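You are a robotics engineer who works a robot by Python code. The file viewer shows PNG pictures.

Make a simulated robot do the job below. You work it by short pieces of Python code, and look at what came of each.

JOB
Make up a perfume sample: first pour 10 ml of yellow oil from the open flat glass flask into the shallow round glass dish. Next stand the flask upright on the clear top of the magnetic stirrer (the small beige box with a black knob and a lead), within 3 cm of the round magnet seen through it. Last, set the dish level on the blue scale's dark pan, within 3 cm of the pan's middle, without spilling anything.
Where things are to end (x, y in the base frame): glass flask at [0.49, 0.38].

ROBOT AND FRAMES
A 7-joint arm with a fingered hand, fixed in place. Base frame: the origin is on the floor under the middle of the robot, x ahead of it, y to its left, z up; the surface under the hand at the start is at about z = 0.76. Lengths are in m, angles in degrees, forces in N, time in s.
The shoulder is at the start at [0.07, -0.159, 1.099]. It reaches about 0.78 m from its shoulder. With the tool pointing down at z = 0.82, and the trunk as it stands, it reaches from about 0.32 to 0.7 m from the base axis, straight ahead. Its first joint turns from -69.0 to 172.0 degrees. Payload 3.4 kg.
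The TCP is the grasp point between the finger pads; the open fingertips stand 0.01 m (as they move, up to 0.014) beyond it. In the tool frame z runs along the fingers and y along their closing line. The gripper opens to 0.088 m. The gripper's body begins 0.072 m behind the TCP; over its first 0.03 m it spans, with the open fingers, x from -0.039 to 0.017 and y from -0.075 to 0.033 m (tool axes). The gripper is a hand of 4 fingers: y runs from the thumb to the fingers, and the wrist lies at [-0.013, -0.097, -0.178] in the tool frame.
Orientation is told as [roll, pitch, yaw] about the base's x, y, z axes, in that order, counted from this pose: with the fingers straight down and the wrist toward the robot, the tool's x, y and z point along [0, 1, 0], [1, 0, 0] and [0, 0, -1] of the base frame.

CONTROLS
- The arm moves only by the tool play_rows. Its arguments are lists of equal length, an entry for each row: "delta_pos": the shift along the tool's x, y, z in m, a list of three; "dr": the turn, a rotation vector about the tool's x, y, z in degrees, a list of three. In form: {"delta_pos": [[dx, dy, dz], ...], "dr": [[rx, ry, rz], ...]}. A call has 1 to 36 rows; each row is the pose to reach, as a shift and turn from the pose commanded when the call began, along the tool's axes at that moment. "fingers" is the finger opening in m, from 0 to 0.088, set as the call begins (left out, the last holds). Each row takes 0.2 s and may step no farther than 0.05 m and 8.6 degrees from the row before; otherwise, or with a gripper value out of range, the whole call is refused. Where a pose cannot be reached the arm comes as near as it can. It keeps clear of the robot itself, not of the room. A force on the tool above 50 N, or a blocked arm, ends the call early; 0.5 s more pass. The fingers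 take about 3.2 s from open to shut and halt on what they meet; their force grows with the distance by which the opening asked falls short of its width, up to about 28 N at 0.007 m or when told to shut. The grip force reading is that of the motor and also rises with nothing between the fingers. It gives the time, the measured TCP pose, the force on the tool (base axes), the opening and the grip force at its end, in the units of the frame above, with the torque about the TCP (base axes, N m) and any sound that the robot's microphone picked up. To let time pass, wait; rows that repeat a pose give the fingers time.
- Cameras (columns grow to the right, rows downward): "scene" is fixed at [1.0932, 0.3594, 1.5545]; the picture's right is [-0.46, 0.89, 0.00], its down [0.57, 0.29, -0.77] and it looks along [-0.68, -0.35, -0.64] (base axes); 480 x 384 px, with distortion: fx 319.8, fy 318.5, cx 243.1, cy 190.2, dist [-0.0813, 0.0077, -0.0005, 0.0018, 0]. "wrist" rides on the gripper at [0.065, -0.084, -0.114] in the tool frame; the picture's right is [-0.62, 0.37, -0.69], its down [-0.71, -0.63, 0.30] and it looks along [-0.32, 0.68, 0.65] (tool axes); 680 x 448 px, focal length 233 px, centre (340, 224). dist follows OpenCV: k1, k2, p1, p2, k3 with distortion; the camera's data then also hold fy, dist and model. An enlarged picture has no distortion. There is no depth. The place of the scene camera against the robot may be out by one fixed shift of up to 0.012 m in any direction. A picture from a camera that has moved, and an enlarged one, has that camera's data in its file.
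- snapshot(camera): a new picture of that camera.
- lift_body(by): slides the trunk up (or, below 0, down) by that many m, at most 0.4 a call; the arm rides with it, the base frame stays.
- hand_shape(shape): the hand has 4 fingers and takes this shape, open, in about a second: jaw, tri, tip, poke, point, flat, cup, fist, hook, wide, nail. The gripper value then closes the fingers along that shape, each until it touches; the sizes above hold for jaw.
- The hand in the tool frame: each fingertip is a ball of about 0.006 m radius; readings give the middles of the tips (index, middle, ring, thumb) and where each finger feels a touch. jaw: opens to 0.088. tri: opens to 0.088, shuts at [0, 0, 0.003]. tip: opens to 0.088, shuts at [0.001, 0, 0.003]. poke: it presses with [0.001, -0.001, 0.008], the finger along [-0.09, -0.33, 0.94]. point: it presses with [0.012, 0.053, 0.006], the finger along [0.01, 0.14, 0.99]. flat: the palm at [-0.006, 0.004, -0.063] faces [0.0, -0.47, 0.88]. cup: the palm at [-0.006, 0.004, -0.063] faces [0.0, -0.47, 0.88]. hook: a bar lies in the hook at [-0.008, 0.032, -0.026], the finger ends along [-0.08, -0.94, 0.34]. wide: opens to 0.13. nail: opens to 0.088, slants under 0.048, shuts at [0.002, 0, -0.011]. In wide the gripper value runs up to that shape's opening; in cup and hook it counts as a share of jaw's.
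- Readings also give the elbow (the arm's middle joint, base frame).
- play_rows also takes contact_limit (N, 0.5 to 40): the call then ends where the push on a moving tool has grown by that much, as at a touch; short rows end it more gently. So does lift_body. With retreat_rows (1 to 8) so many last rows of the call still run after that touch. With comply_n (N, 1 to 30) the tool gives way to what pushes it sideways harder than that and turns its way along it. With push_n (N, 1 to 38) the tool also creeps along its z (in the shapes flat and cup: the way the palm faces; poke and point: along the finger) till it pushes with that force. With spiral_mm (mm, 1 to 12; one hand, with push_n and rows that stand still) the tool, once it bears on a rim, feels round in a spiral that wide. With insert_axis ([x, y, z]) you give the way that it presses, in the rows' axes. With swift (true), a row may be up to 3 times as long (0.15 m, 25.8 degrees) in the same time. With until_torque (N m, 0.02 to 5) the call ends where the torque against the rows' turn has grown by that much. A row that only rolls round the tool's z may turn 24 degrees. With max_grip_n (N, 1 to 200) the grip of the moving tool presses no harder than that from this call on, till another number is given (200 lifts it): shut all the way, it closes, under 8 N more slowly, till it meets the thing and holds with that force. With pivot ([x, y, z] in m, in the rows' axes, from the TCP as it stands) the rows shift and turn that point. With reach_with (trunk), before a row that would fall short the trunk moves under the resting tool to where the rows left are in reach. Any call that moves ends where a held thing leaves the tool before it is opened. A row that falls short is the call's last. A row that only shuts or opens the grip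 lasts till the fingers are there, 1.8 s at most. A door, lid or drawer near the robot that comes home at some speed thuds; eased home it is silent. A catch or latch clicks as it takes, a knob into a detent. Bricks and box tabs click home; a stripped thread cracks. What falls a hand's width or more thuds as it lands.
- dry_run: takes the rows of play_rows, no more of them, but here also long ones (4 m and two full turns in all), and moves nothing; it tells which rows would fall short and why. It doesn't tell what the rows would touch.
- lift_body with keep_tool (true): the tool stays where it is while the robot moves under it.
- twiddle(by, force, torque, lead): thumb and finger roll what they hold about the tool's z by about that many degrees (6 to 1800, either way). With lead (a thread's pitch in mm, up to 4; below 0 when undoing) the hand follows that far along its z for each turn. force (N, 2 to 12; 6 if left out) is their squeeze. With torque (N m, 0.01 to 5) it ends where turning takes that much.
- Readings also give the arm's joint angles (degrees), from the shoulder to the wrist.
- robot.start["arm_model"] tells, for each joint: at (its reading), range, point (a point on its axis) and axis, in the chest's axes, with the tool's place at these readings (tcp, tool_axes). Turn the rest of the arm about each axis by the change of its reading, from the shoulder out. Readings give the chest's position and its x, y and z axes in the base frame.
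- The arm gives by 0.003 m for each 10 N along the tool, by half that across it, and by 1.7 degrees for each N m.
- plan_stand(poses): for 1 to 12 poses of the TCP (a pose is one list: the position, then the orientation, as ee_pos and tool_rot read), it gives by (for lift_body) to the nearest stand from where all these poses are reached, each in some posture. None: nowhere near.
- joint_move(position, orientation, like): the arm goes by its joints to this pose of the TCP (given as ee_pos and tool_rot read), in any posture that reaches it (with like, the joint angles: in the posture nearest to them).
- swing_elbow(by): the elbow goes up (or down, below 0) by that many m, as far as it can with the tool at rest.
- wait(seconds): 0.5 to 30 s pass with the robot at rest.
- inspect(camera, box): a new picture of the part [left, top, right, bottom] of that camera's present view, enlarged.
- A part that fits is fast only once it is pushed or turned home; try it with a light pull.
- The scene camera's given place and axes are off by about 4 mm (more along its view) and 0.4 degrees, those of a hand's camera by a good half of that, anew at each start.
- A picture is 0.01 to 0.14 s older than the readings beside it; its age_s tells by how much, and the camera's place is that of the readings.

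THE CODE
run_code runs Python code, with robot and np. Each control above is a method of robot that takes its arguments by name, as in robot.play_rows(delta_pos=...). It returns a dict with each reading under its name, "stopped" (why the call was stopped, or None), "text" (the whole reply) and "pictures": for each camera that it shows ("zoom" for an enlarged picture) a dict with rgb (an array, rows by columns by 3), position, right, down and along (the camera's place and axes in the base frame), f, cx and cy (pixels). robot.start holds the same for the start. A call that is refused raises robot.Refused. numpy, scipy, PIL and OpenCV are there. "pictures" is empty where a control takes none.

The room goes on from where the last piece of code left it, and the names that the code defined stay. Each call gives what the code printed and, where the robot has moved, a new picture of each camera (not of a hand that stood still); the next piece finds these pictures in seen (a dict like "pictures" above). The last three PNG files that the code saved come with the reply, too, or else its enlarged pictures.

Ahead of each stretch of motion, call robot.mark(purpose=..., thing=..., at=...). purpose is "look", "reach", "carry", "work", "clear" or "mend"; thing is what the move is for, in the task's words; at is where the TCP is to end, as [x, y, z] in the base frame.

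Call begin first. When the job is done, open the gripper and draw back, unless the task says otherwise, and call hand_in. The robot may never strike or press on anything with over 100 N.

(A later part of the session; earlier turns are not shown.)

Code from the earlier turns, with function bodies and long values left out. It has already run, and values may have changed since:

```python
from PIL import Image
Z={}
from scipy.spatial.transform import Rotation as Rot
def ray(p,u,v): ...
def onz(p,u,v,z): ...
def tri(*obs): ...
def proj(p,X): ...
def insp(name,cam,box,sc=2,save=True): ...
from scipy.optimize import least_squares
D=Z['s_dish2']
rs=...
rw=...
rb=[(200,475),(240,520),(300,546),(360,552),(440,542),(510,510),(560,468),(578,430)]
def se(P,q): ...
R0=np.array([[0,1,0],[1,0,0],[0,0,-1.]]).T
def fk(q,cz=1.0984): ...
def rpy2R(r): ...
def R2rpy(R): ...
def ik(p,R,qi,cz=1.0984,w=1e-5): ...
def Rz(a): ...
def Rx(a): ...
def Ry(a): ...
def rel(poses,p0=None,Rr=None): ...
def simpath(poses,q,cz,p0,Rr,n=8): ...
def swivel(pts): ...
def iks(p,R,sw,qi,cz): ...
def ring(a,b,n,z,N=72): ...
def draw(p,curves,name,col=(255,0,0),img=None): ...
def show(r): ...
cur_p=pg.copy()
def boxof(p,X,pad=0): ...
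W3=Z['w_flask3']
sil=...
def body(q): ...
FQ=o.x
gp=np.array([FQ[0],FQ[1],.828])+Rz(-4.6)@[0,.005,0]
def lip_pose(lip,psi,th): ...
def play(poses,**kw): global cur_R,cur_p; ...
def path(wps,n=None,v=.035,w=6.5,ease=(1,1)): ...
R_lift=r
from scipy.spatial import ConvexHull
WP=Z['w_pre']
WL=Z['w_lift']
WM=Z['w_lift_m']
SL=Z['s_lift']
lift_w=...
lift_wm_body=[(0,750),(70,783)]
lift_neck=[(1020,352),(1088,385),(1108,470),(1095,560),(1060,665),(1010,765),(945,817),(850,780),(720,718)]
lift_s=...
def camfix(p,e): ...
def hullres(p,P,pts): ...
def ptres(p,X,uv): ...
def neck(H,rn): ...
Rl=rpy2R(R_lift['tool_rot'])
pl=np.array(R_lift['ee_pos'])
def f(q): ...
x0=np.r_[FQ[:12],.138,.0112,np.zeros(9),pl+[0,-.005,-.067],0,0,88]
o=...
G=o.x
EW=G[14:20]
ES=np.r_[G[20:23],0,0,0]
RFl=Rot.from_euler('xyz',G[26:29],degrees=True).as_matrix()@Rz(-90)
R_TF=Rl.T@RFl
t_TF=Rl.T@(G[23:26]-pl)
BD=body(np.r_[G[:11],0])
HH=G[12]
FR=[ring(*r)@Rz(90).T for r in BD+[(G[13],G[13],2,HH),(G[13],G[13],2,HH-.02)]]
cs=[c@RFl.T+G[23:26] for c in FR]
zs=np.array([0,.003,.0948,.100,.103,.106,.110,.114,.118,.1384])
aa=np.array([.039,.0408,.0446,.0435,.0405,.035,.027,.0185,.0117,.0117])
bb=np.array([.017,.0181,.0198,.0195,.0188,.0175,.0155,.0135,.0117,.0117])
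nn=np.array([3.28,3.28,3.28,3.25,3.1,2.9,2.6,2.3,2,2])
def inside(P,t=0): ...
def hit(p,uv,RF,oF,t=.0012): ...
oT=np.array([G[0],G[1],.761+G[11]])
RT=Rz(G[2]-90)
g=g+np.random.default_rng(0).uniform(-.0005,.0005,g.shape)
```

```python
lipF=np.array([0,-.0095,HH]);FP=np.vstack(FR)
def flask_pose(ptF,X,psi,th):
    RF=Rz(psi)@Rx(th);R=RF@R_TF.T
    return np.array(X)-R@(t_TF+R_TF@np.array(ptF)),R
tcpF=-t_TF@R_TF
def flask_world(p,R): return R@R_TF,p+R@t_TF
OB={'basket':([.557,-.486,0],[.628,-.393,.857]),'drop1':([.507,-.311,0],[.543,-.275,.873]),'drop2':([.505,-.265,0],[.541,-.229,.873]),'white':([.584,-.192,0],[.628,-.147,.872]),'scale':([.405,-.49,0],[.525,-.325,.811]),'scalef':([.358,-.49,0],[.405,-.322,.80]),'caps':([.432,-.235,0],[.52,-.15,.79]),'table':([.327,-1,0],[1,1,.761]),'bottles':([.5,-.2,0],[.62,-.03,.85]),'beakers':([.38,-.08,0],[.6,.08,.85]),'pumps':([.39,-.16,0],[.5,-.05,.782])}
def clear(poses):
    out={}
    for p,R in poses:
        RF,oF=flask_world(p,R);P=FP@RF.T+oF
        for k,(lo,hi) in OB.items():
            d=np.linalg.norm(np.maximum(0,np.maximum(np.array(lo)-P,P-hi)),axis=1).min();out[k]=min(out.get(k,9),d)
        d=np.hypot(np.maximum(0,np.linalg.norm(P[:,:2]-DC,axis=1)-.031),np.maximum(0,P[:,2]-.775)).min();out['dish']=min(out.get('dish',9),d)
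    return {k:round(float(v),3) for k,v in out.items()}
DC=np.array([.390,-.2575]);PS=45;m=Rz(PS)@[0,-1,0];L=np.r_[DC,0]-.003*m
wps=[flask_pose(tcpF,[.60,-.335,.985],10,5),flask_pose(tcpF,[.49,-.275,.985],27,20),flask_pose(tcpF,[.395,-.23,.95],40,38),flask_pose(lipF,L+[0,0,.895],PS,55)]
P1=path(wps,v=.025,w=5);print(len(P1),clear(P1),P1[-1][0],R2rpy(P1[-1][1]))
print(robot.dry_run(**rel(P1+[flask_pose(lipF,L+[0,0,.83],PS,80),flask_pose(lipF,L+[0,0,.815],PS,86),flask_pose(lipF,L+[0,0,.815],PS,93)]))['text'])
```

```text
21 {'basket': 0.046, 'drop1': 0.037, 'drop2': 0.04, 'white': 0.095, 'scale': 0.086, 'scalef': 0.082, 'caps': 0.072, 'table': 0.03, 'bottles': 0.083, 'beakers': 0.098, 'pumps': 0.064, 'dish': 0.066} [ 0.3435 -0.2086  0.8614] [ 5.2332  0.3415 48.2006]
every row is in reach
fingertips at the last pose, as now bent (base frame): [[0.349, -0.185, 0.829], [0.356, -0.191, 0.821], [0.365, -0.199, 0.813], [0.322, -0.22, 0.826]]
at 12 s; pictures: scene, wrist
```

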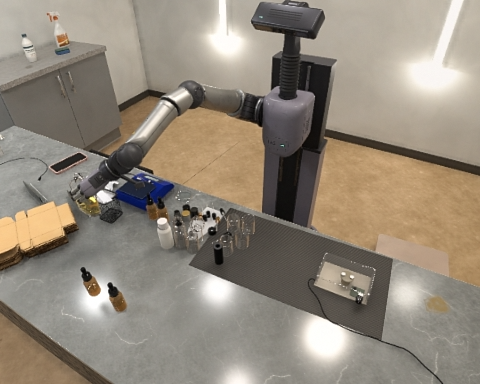

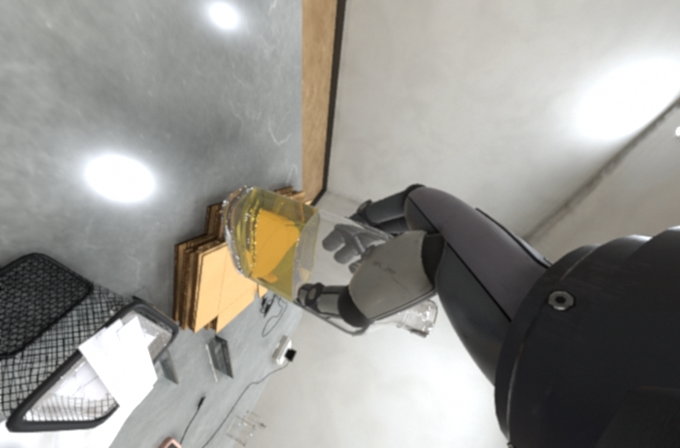

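```python
w=insp('w_view','wrist',[260,250,560,448],save=False)
im=None
for zl,col in((.815,(255,0,0)),(.83,(0,160,0))):
    p,R=flask_pose(lipF,L+[0,0,zl],PS,88)
    cc=[((ring(.031,.031,2,z)+np.r_[DC,0]-p)@R)@Rl.T+pl for z in(.761,.7745)]
    im=draw(camfix(w,EW),cc,'o1',col,im)
    print(clear([(p,R)]))
```

```text
{'basket': 0.217, 'drop1': 0.115, 'drop2': 0.109, 'white': 0.196, 'scale': 0.068, 'scalef': 0.062, 'caps': 0.049, 'table': 0.017, 'bottles': 0.114, 'beakers': 0.1, 'pumps': 0.057, 'dish': 0.009}
{'basket': 0.217, 'drop1': 0.115, 'drop2': 0.109, 'white': 0.196, 'scale': 0.071, 'scalef': 0.068, 'caps': 0.058, 'table': 0.032, 'bottles': 0.114, 'beakers': 0.1, 'pumps': 0.061, 'dish': 0.021}
at 12 s; pictures: o1.png
```

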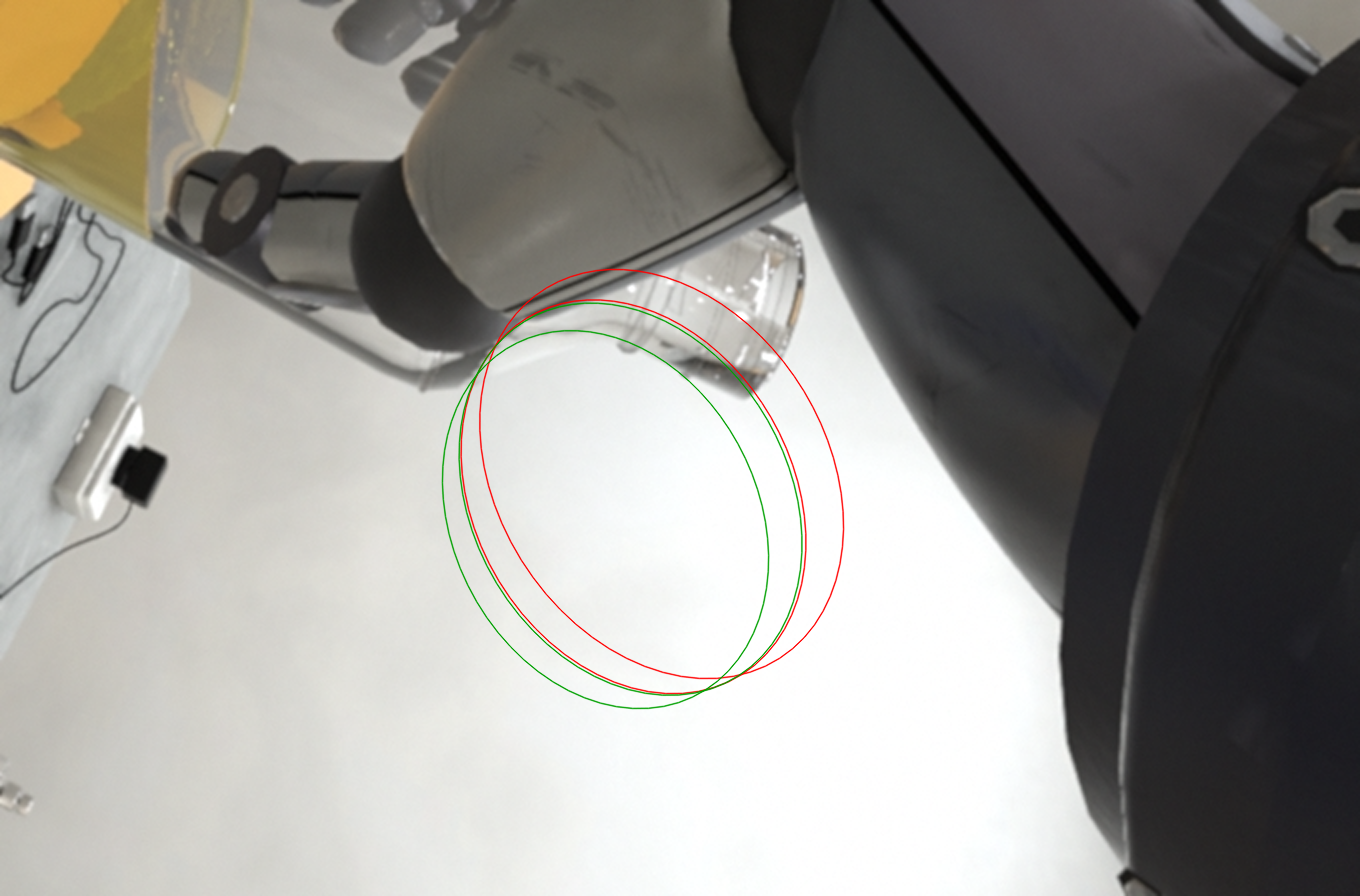

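```python
robot.mark(purpose='carry',thing='glass flask',at=P1[-1][0].round(3).tolist())
r=play(P1);show(r);R55=r
insp('w55','wrist',[205,175,485,405]);insp('s55','scene',[150,140,250,220]);
```

```text
{'stopped': None, 'time_s': 17.0, 'ee_pos': [0.3426, -0.21, 0.8621], 'tool_rot': [5.2, 0.3, 48.1], 'ft_force': [0.8, 0.4, -2.7], 'moment': [0.01, 0.03, -0.02], 'grip_width': 0.0277, 'grip_force': 21.8, 'shape': 'jaw', 'fingertips': [[0.0052, 0.0201, 0.0026], [-0.0088, 0.0203, 0.0026], [-0.0236, 0.0204, 0.0006], [-0.0003, -0.0228, 0.002]], 'touch': [[0.0049, 0.017, 0.0024], [-0.0089, 0.0168, 0.003], [-0.023, 0.0175, -0.0006], [-0.0001, -0.0195, 0.0024]], 'joint angles': [145.7, 106.9, 45.2, 135.6, -80.2, -71.9, -12.2], 'elbow': [0.0505, -0.4342, 0.9581], "joints allow a turn about the tool's z of": [20.0, -180.0], 'trunk travel left (down, up)': [-0.641, 0.199], 'chest position': [0.0016, -0.0019, 1.0183]}
at 17 s; pictures: scene, wrist, w55.png, s55.png
```

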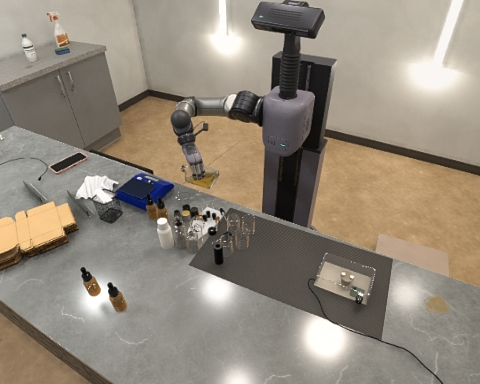

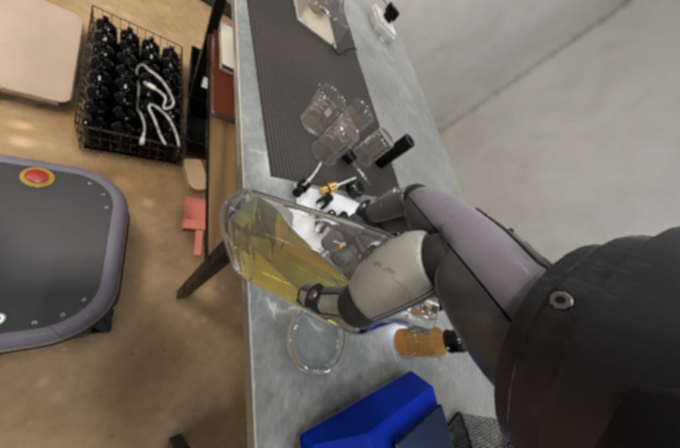

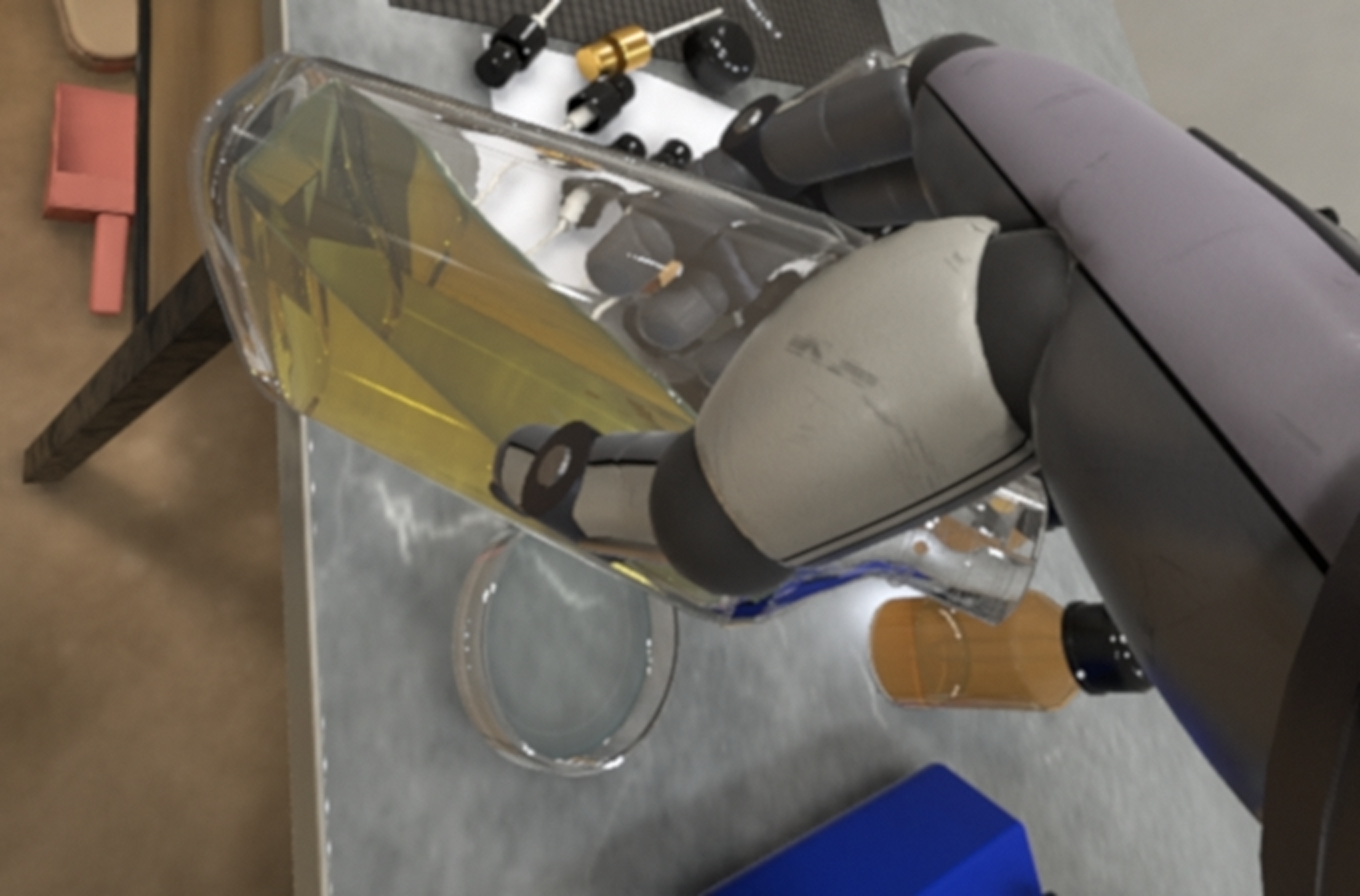

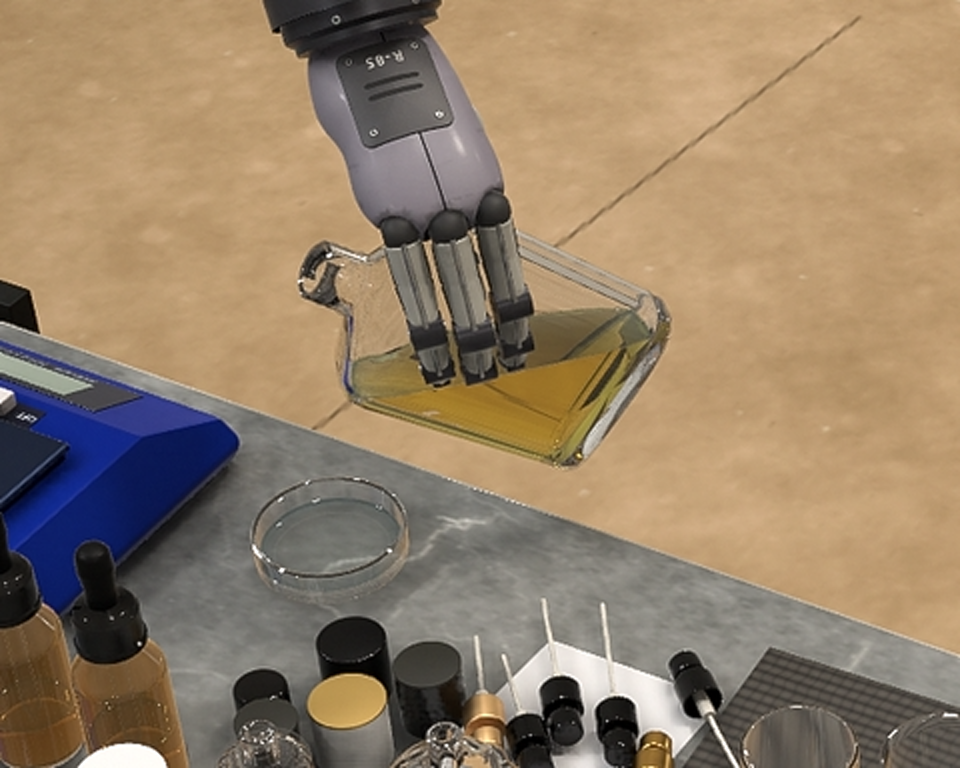

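```python
insp('w_stir','wrist',[280,0,380,66])
s=insp('s55b','scene',[168,155,228,203],save=False);wd=insp('w55d','wrist',[265,300,379,380],save=False)
def overlay(r,p,e,name,level=None,dish=True):
    RF,oF=flask_world(np.array(r['ee_pos']),rpy2R(r['tool_rot']))
    cs=[FR[i]@RF.T+oF for i in(0,3,6,10,15)]
    if dish: cs+=[ring(.0308,.0308,2,z)+np.r_[DC,0] for z in(.7745,)]
    return draw(camfix(p,e),cs,name)
overlay(R55,s,ES,'o1');overlay(R55,Z['w55'],EW,'o2');
```

```text
at 17 s; pictures: w_stir.png, o1.png, o2.png
```

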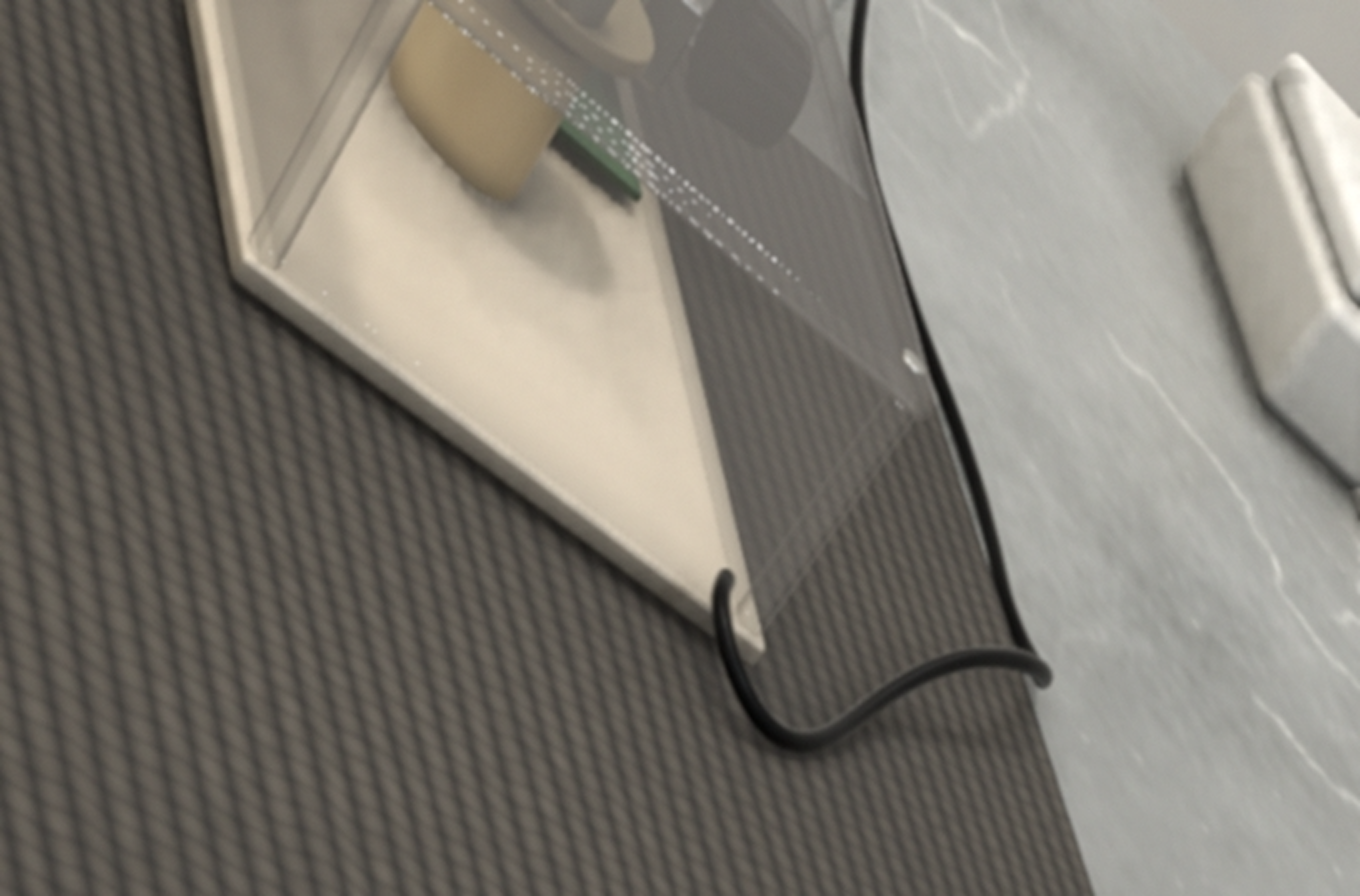

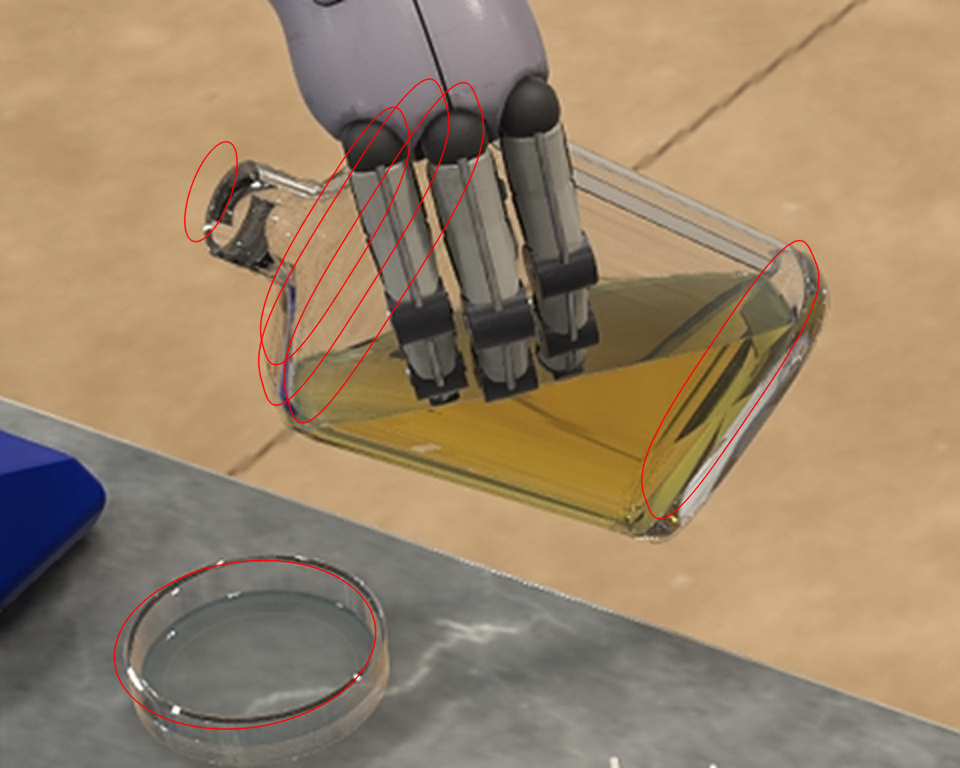

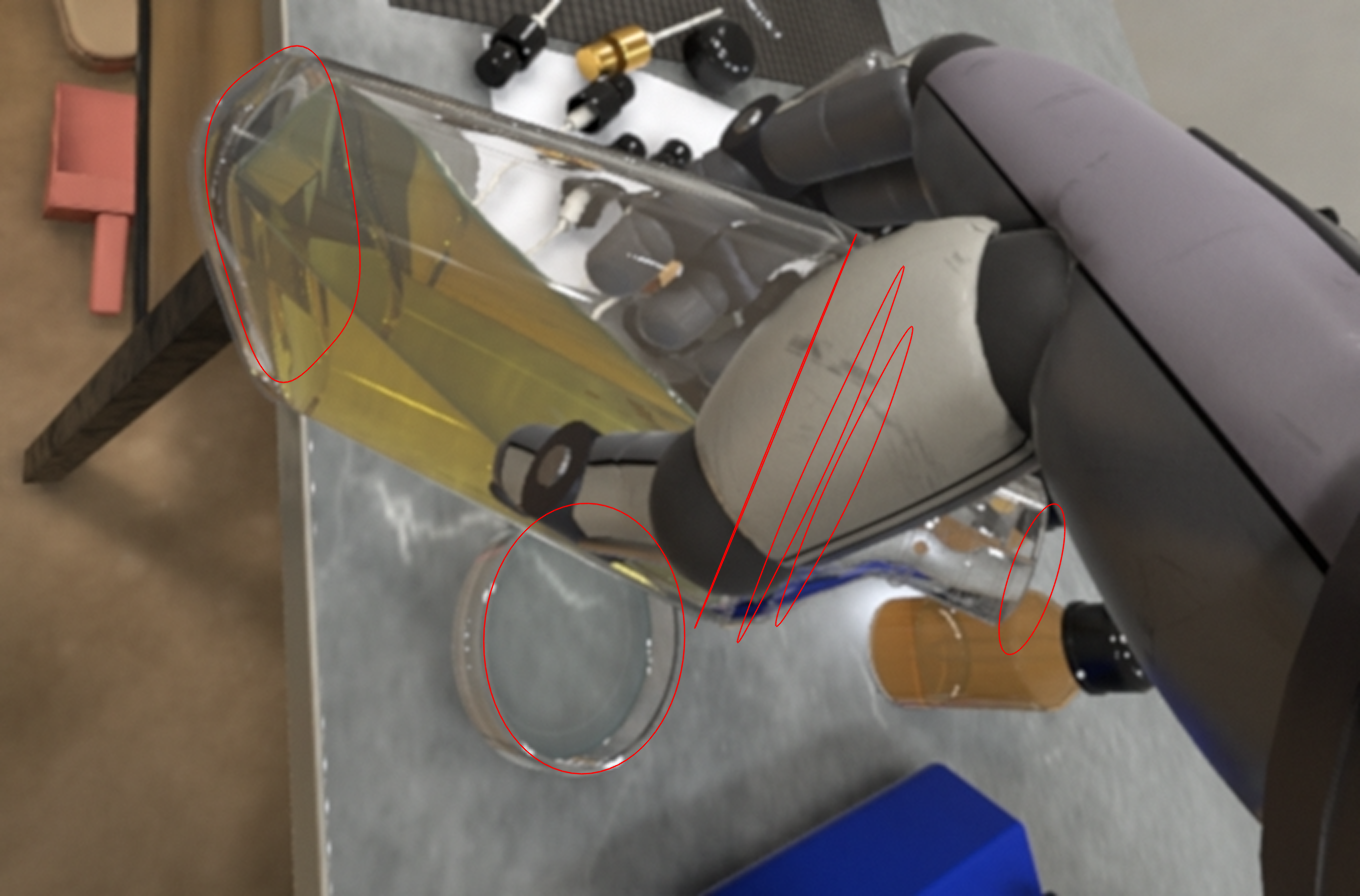

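```python
w0=robot.start['pictures']['wrist']
def camB(p): 
    U,_,Vt=np.linalg.svd(np.array([p['right'],p['down'],p['along']]).T);return U@Vt
B_TC=R0.T@camB(w0);t_TC=R0.T@(w0['position']-np.array(robot.start['ee_pos']))
def toolof(p):
    R=camB(p)@B_TC.T;return p['position']-R@t_TC,R
for k in('w_flask3','w_pre','w_grip','w_lift','w_lift_m','w55','w55d'):
    p,R=toolof(Z[k]);print(k,p,R2rpy(R),Z[k]['age_s'])
insp('w55a','wrist',[205,175,375,335]);insp('w55m','wrist',[345,270,459,345]);Image.fromarray(Z['w55d']['rgb']).save('w55d.png')
```

```text
w_flask3 [ 0.6935 -0.3844  0.9368] [-50.2195   0.1703  -3.9737] 0.022
w_pre [ 0.6955 -0.3849  0.8284] [-50.0635   0.1525  -4.5414] 0.036
w_grip [ 0.6929 -0.3861  0.8283] [-50.0088   0.3979  -4.5308] 0.021
w_lift [ 0.6864 -0.3816  0.9544] [-50.1429   0.1047  -1.9212] 0.04
w_lift_m [ 0.6864 -0.3816  0.9544] [-50.1429   0.1047  -1.9212] 0.04
w55 [ 0.342  -0.2084  0.8611] [ 5.1929  0.3474 48.1247] 0.022
w55d [ 0.342  -0.2084  0.8611] [ 5.1929  0.3474 48.1247] 0.022
at 17 s; pictures: w55a.png, w55m.png, w55d.png
```

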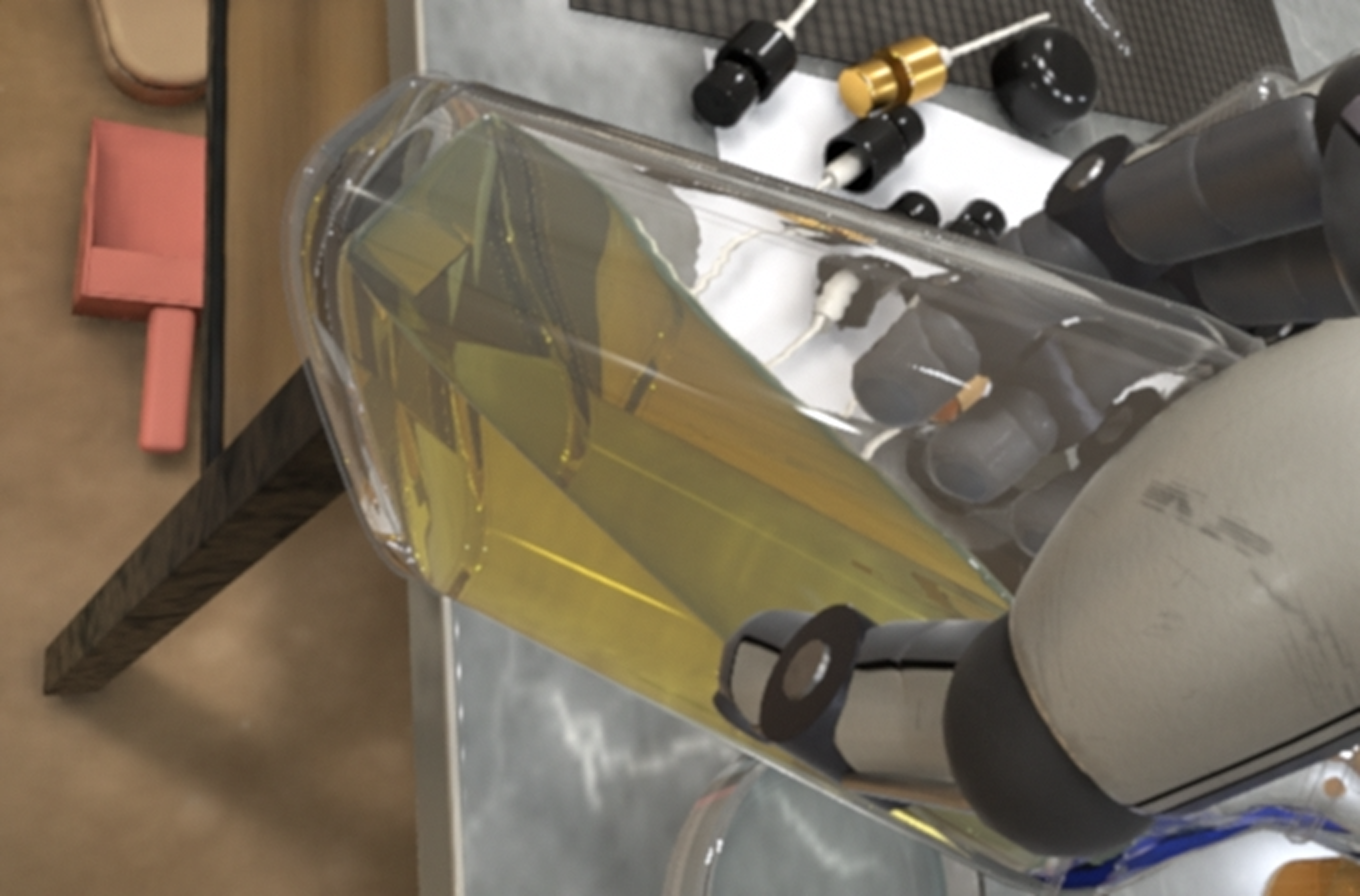

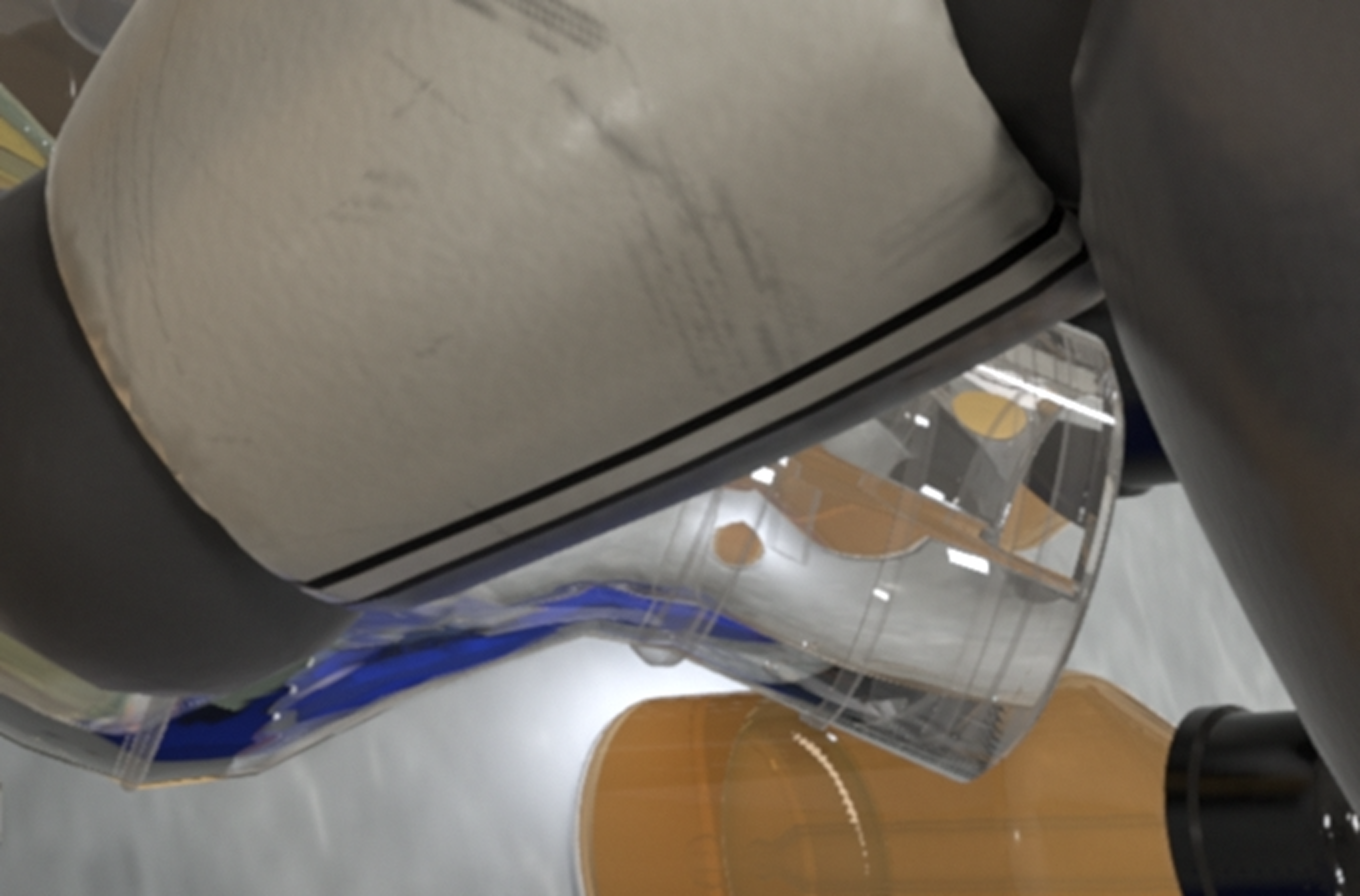

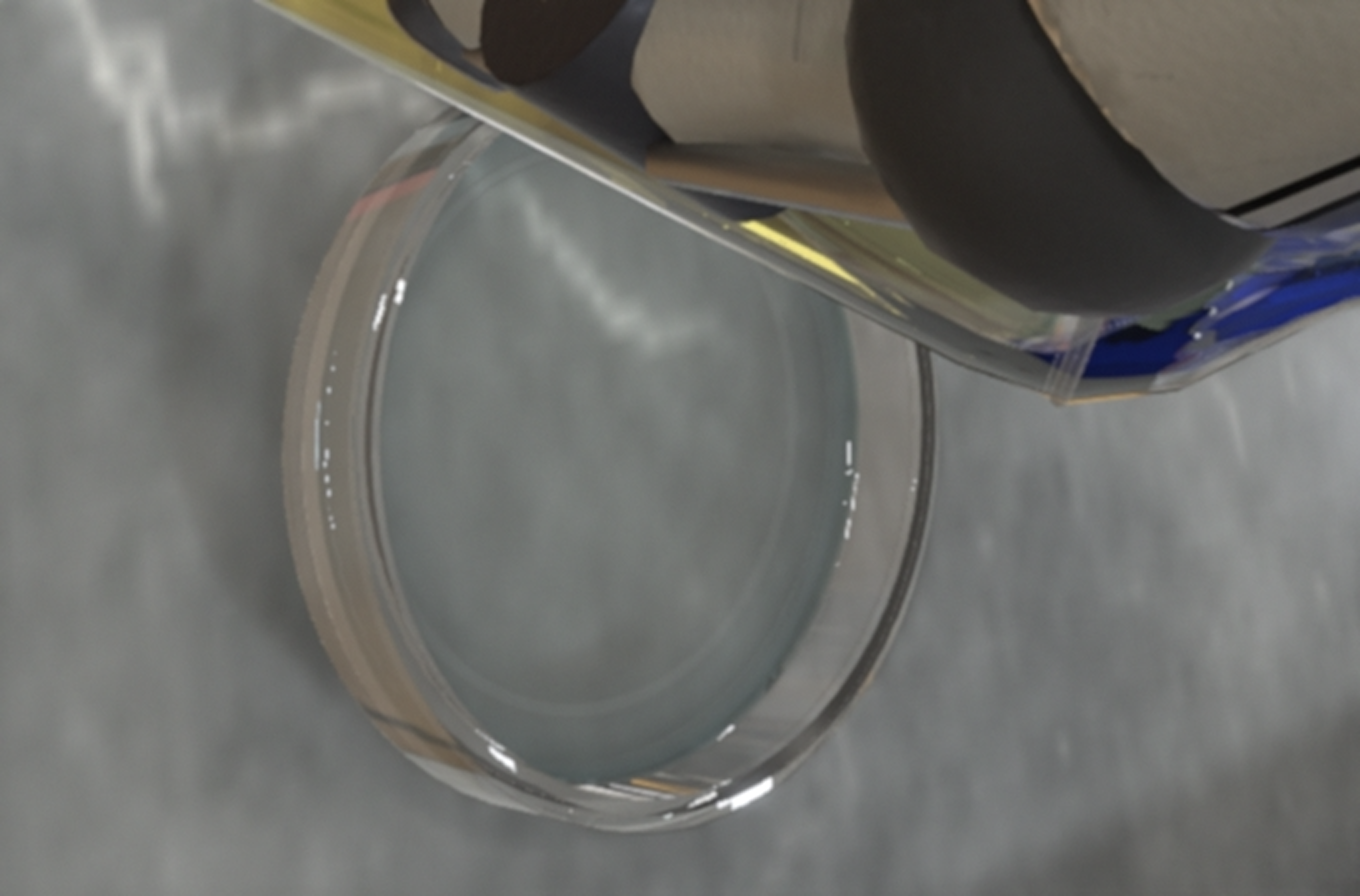

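```python
a_w=[(283,235),(296,175),(335,125),(385,90),(420,75),(480,85),(600,120),(720,157),(1000,248),(1200,313),(297,330),(325,420),(358,520),(385,563),(450,600),(600,675),(740,745),(870,817),(1000,877)]
a_b=[(0,738),(70,768)]
a_n=[(1060,322),(1105,345),(1126,430),(1113,520),(1085,610),(1040,720),(972,782),(880,745),(750,685)]
a_s=[(575,140),(680,191),(790,245),(820,275),(826,315),(795,385),(745,460),(690,525),(655,542),(560,512),(420,468),(310,433),(281,395)]
d55=[(936,400),(930,520),(900,630),(850,718),(780,788),(700,824),(640,832)]
d55near=[(400,250),(375,340),(366,450),(378,550),(405,640),(450,720)]
d55bot=[(350,212),(305,310),(283,440),(293,560),(330,665),(390,745),(470,798)]
blue_w=[(848,315),(858,400),(852,500),(830,590),(785,675),(725,740),(650,775)]
blue_s=[(213,400),(235,362),(280,320),(340,293),(400,287),(460,294),(520,320),(555,362)]
blue_w0=[(156,245),(170,195),(220,143),(290,112),(365,106),(430,128),(462,175),(452,235),(408,292),(345,324),(270,337),(205,326),(166,290)]
pL,RL_=toolof(WL);pL=(pL+pl+gp+[-.008,.004,.125])/3;RL_=rpy2R([-50,.1,-2])
p5=(toolof(Z['w55'])[0]+R55['ee_pos']+cur_p)/3;R5=rpy2R([5.2,.33,48.13])
def cf(p,e,dp=None):
    q=camfix(p,e)
    if dp is not None: q['position']=q['position']+dp
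    return q
def circ(p,pts,c,z,r): return [np.linalg.norm(onz(p,u,v,z)[:2]-c)-r for u,v in pts]
def f(q):
    Bd=np.vstack([ring(*r) for r in body(np.r_[q[:11],0])])@Rz(90).T;H,rn=q[12:14];ew=q[14:20];es=q[20:26];h=q[26:32];h2=q[32:38];dn=q[38:53].reshape(5,3);dd=q[53:57]
    o=np.array([q[0],q[1],.761+q[11]]);P=Bd@Rz(q[2]-90).T+o;res=[]
    for k,(p,pts) in sil.items():
        p=cf(p,es) if k=='s' else cf(p,ew,dn[{'w':0,'w3':1,'pre':2}[k]]);res+=hullres(p,P,pts)
        mo={'w3':(1240,712),'w':(944,290),'s':(346,129)}.get(k)
        if mo: res+=ptres(p,o+[0,0,H],mo)
    for hh,pt,Rt,i,(wa,wm,sc),(pa,pb,pn,ps,mo) in((h,pL,RL_,3,(WL,WM,SL),(lift_w,lift_wm_body,lift_neck,lift_s,(397,185))),(h2,p5,R5,4,(Z['w55a'],Z['w55m'],Z['s55b']),(a_w,a_b,a_n,a_s,(230,208)))):
        RF=Rt@R_TF@Rot.from_rotvec(hh[3:],degrees=True).as_matrix();oF=pt-RF@hh[:3];P=Bd@RF.T+oF
        dp=pt-toolof(wa)[0]
        res+=hullres(cf(wa,ew,dp),P,pa)+hullres(cf(wm,ew,dp),P,pb)+hullres(cf(sc,es,-dn[i]),P,ps)
        res+=hullres(cf(wm,ew,dp),neck(H,rn)@RF.T+oF,pn)+ptres(cf(sc,es,-dn[i]),RF@[0,0,H]+oF,mo)
    wd=cf(Z['w55d'],ew,dp+dn[4])
    res+=hullres(wd,ring(dd[3],dd[3],2,dd[2])+np.r_[dd[:2],0],d55)+circ(wd,d55near,dd[:2],dd[2],dd[3]-.0004)+hullres(wd,ring(dd[3],dd[3],2,o[2]+.0005)+np.r_[dd[:2],0],d55bot)
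    res+=list(.6*np.array(circ(cf(D,es),rs,dd[:2],dd[2],dd[3])+circ(cf(D,es),rb,dd[:2],o[2]+.0005,dd[3])+circ(cf(Z['w_dish'],ew,dn[0]),rw,dd[:2],dd[2],dd[3])))
    res+=list(ew[:3]*.25)+list(ew[3:]*.002)+list(es[:3]*.05)+list(es[3:]*.001)+[q[11]*.15]+list(dn[:3].ravel()*.6)+list(dn[3:].ravel()*1.)+list((h[:3]-h2[:3])*1.5)+[(h[0]-.001)*1.]
    return np.array(res)*1000
x0=np.r_[G[:14],np.zeros(12),tcpF,0,0,0,tcpF,0,0,0,np.zeros(15),DC,.774,.0308]
xs=np.r_[.001,.001,1,.001,.001,.001,.001,.2,.002,.002,.1,.001,.001,.001,[.001]*3,[.2]*3,[.001]*3,[.2]*3,[.001]*3,1,1,1,[.001]*3,1,1,1,[.001]*19]
o=least_squares(f,x0,x_scale=xs,max_nfev=40);G2=o.x
for a,b in((0,14),(14,20),(20,26),(26,32),(32,38),(38,53),(53,57)):print(G2[a:b])
print(np.abs(o.fun).max(),o.fun.std())
EW=G2[14:20];ES=G2[20:26];dd=G2[53:57];dn=G2[38:53].reshape(5,3)
wd=cf(Z['w55d'],EW,p5-toolof(Z['w55d'])[0]+dn[4])
o=least_squares(lambda q:circ(wd,blue_w,dd[:2],q[0],q[1])+circ(cf(D,ES),blue_s,dd[:2],q[0],q[1])+circ(cf(Z['w_dish'],EW,dn[0]),blue_w0,dd[:2],q[0],q[1]),[.764,.029]);print('blue disc z,r',o.x,o.fun)
```

```text
[ 0.6937 -0.3894 85.3229  0.04    0.0444  0.0181  0.0196  3.3526  0.098
  0.0152  1.2134 -0.0007  0.138   0.0115]
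[-0.0004  0.0005 -0.001   0.0297  0.0149 -0.1004]
[-0.0027 -0.0015 -0.0033 -0.1022  0.0714  0.1687]
[ 0.001   0.0047  0.0681 -0.2113  0.1035  0.1105]
[ 0.0011  0.0049  0.0681 -2.1119  1.2849  0.242 ]
[ 0.0005 -0.     -0.0001  0.0001  0.0011 -0.0006 -0.0001 -0.0005 -0.
 -0.0001 -0.0002  0.0003 -0.0001 -0.     -0.    ]
[ 0.3899 -0.2589  0.7739  0.0308]
1.0143251503215778 0.26397018013325174
blue disc z,r [0.7653 0.0279] [-0.     -0.0003 -0.0003  0.0001  0.0002  0.0004  0.0001 -0.0001 -0.0005
  0.0003  0.0009  0.0001 -0.0005 -0.0009 -0.0008 -0.0003 -0.0001  0.
  0.0001  0.0004  0.0009  0.0006 -0.0004 -0.0001 -0.0005 -0.0002  0.0006
  0.0002]
at 17 s; pictures: none, as the robot has not moved
```

```python
R_TF0=R_TF.copy()
R_TF=R_TF0@Rot.from_rotvec(G2[35:38],degrees=True).as_matrix();tcpF=G2[32:35].copy();t_TF=-R_TF@tcpF
BD=body(np.r_[G2[:11],0]);HH=G2[12];RN=G2[13];lipF=np.array([0,-.0093,HH])
FR=[ring(*r)@Rz(90).T for r in BD+[(RN,RN,2,HH),(RN,RN,2,HH-.02)]];FP=np.vstack(FR)
DC=dd[:2].copy();L=np.r_[DC,0]-.003*m
P2=path([flask_pose(lipF,L+[0,0,.858],PS,68),flask_pose(lipF,L+[0,0,.826],PS,80)],v=.012,w=3.2)
print(len(P2),clear(P2))
robot.mark(purpose='work',thing='pour yellow oil from the glass flask into the glass dish',at=P2[-1][0].round(3).tolist())
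r=play(P2);show(r);R80=r
def shots(t,save=(1,1,1)):
    insp('wa'+t,'wrist',[205,175,375,335],save=save[0]);insp('wm'+t,'wrist',[345,270,459,345],save=False)
    insp('wd'+t,'wrist',[325,295,480,415],save=save[1]);insp('s'+t,'scene',[168,166,228,214],save=save[2])
shots('80')
```

```text
11 {'basket': 0.216, 'drop1': 0.115, 'drop2': 0.11, 'white': 0.197, 'scale': 0.069, 'scalef': 0.066, 'caps': 0.055, 'table': 0.023, 'bottles': 0.115, 'beakers': 0.101, 'pumps': 0.063, 'dish': 0.011}
{'stopped': None, 'time_s': 19.6, 'ee_pos': [0.3382, -0.2058, 0.8285], 'tool_rot': [32.3, -1.1, 46.8], 'ft_force': [0.0, 0.2, -2.5], 'moment': [-0.03, 0.0, -0.03], 'grip_width': 0.0277, 'grip_force': 22.1, 'shape': 'jaw', 'fingertips': [[0.0052, 0.0201, 0.0026], [-0.0088, 0.0203, 0.0026], [-0.0236, 0.0204, 0.0006], [-0.0003, -0.0228, 0.002]], 'touch': [[0.0055, 0.0172, 0.003], [-0.0091, 0.0168, 0.0029], [-0.0227, 0.0167, -0.0002], [0.0, -0.0201, 0.0021]], 'joint angles': [144.6, 101.4, 31.4, 119.1, -56.6, -67.7, -22.1], 'elbow': [0.0672, -0.4374, 0.9739], "joints allow a turn about the tool's z of": [270.0, -150.0], 'trunk travel left (down, up)': [-0.641, 0.199], 'chest position': [0.0017, -0.002, 1.0183]}
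at 20 s; pictures: scene, wrist, wa80.png, wd80.png, s80.png
```

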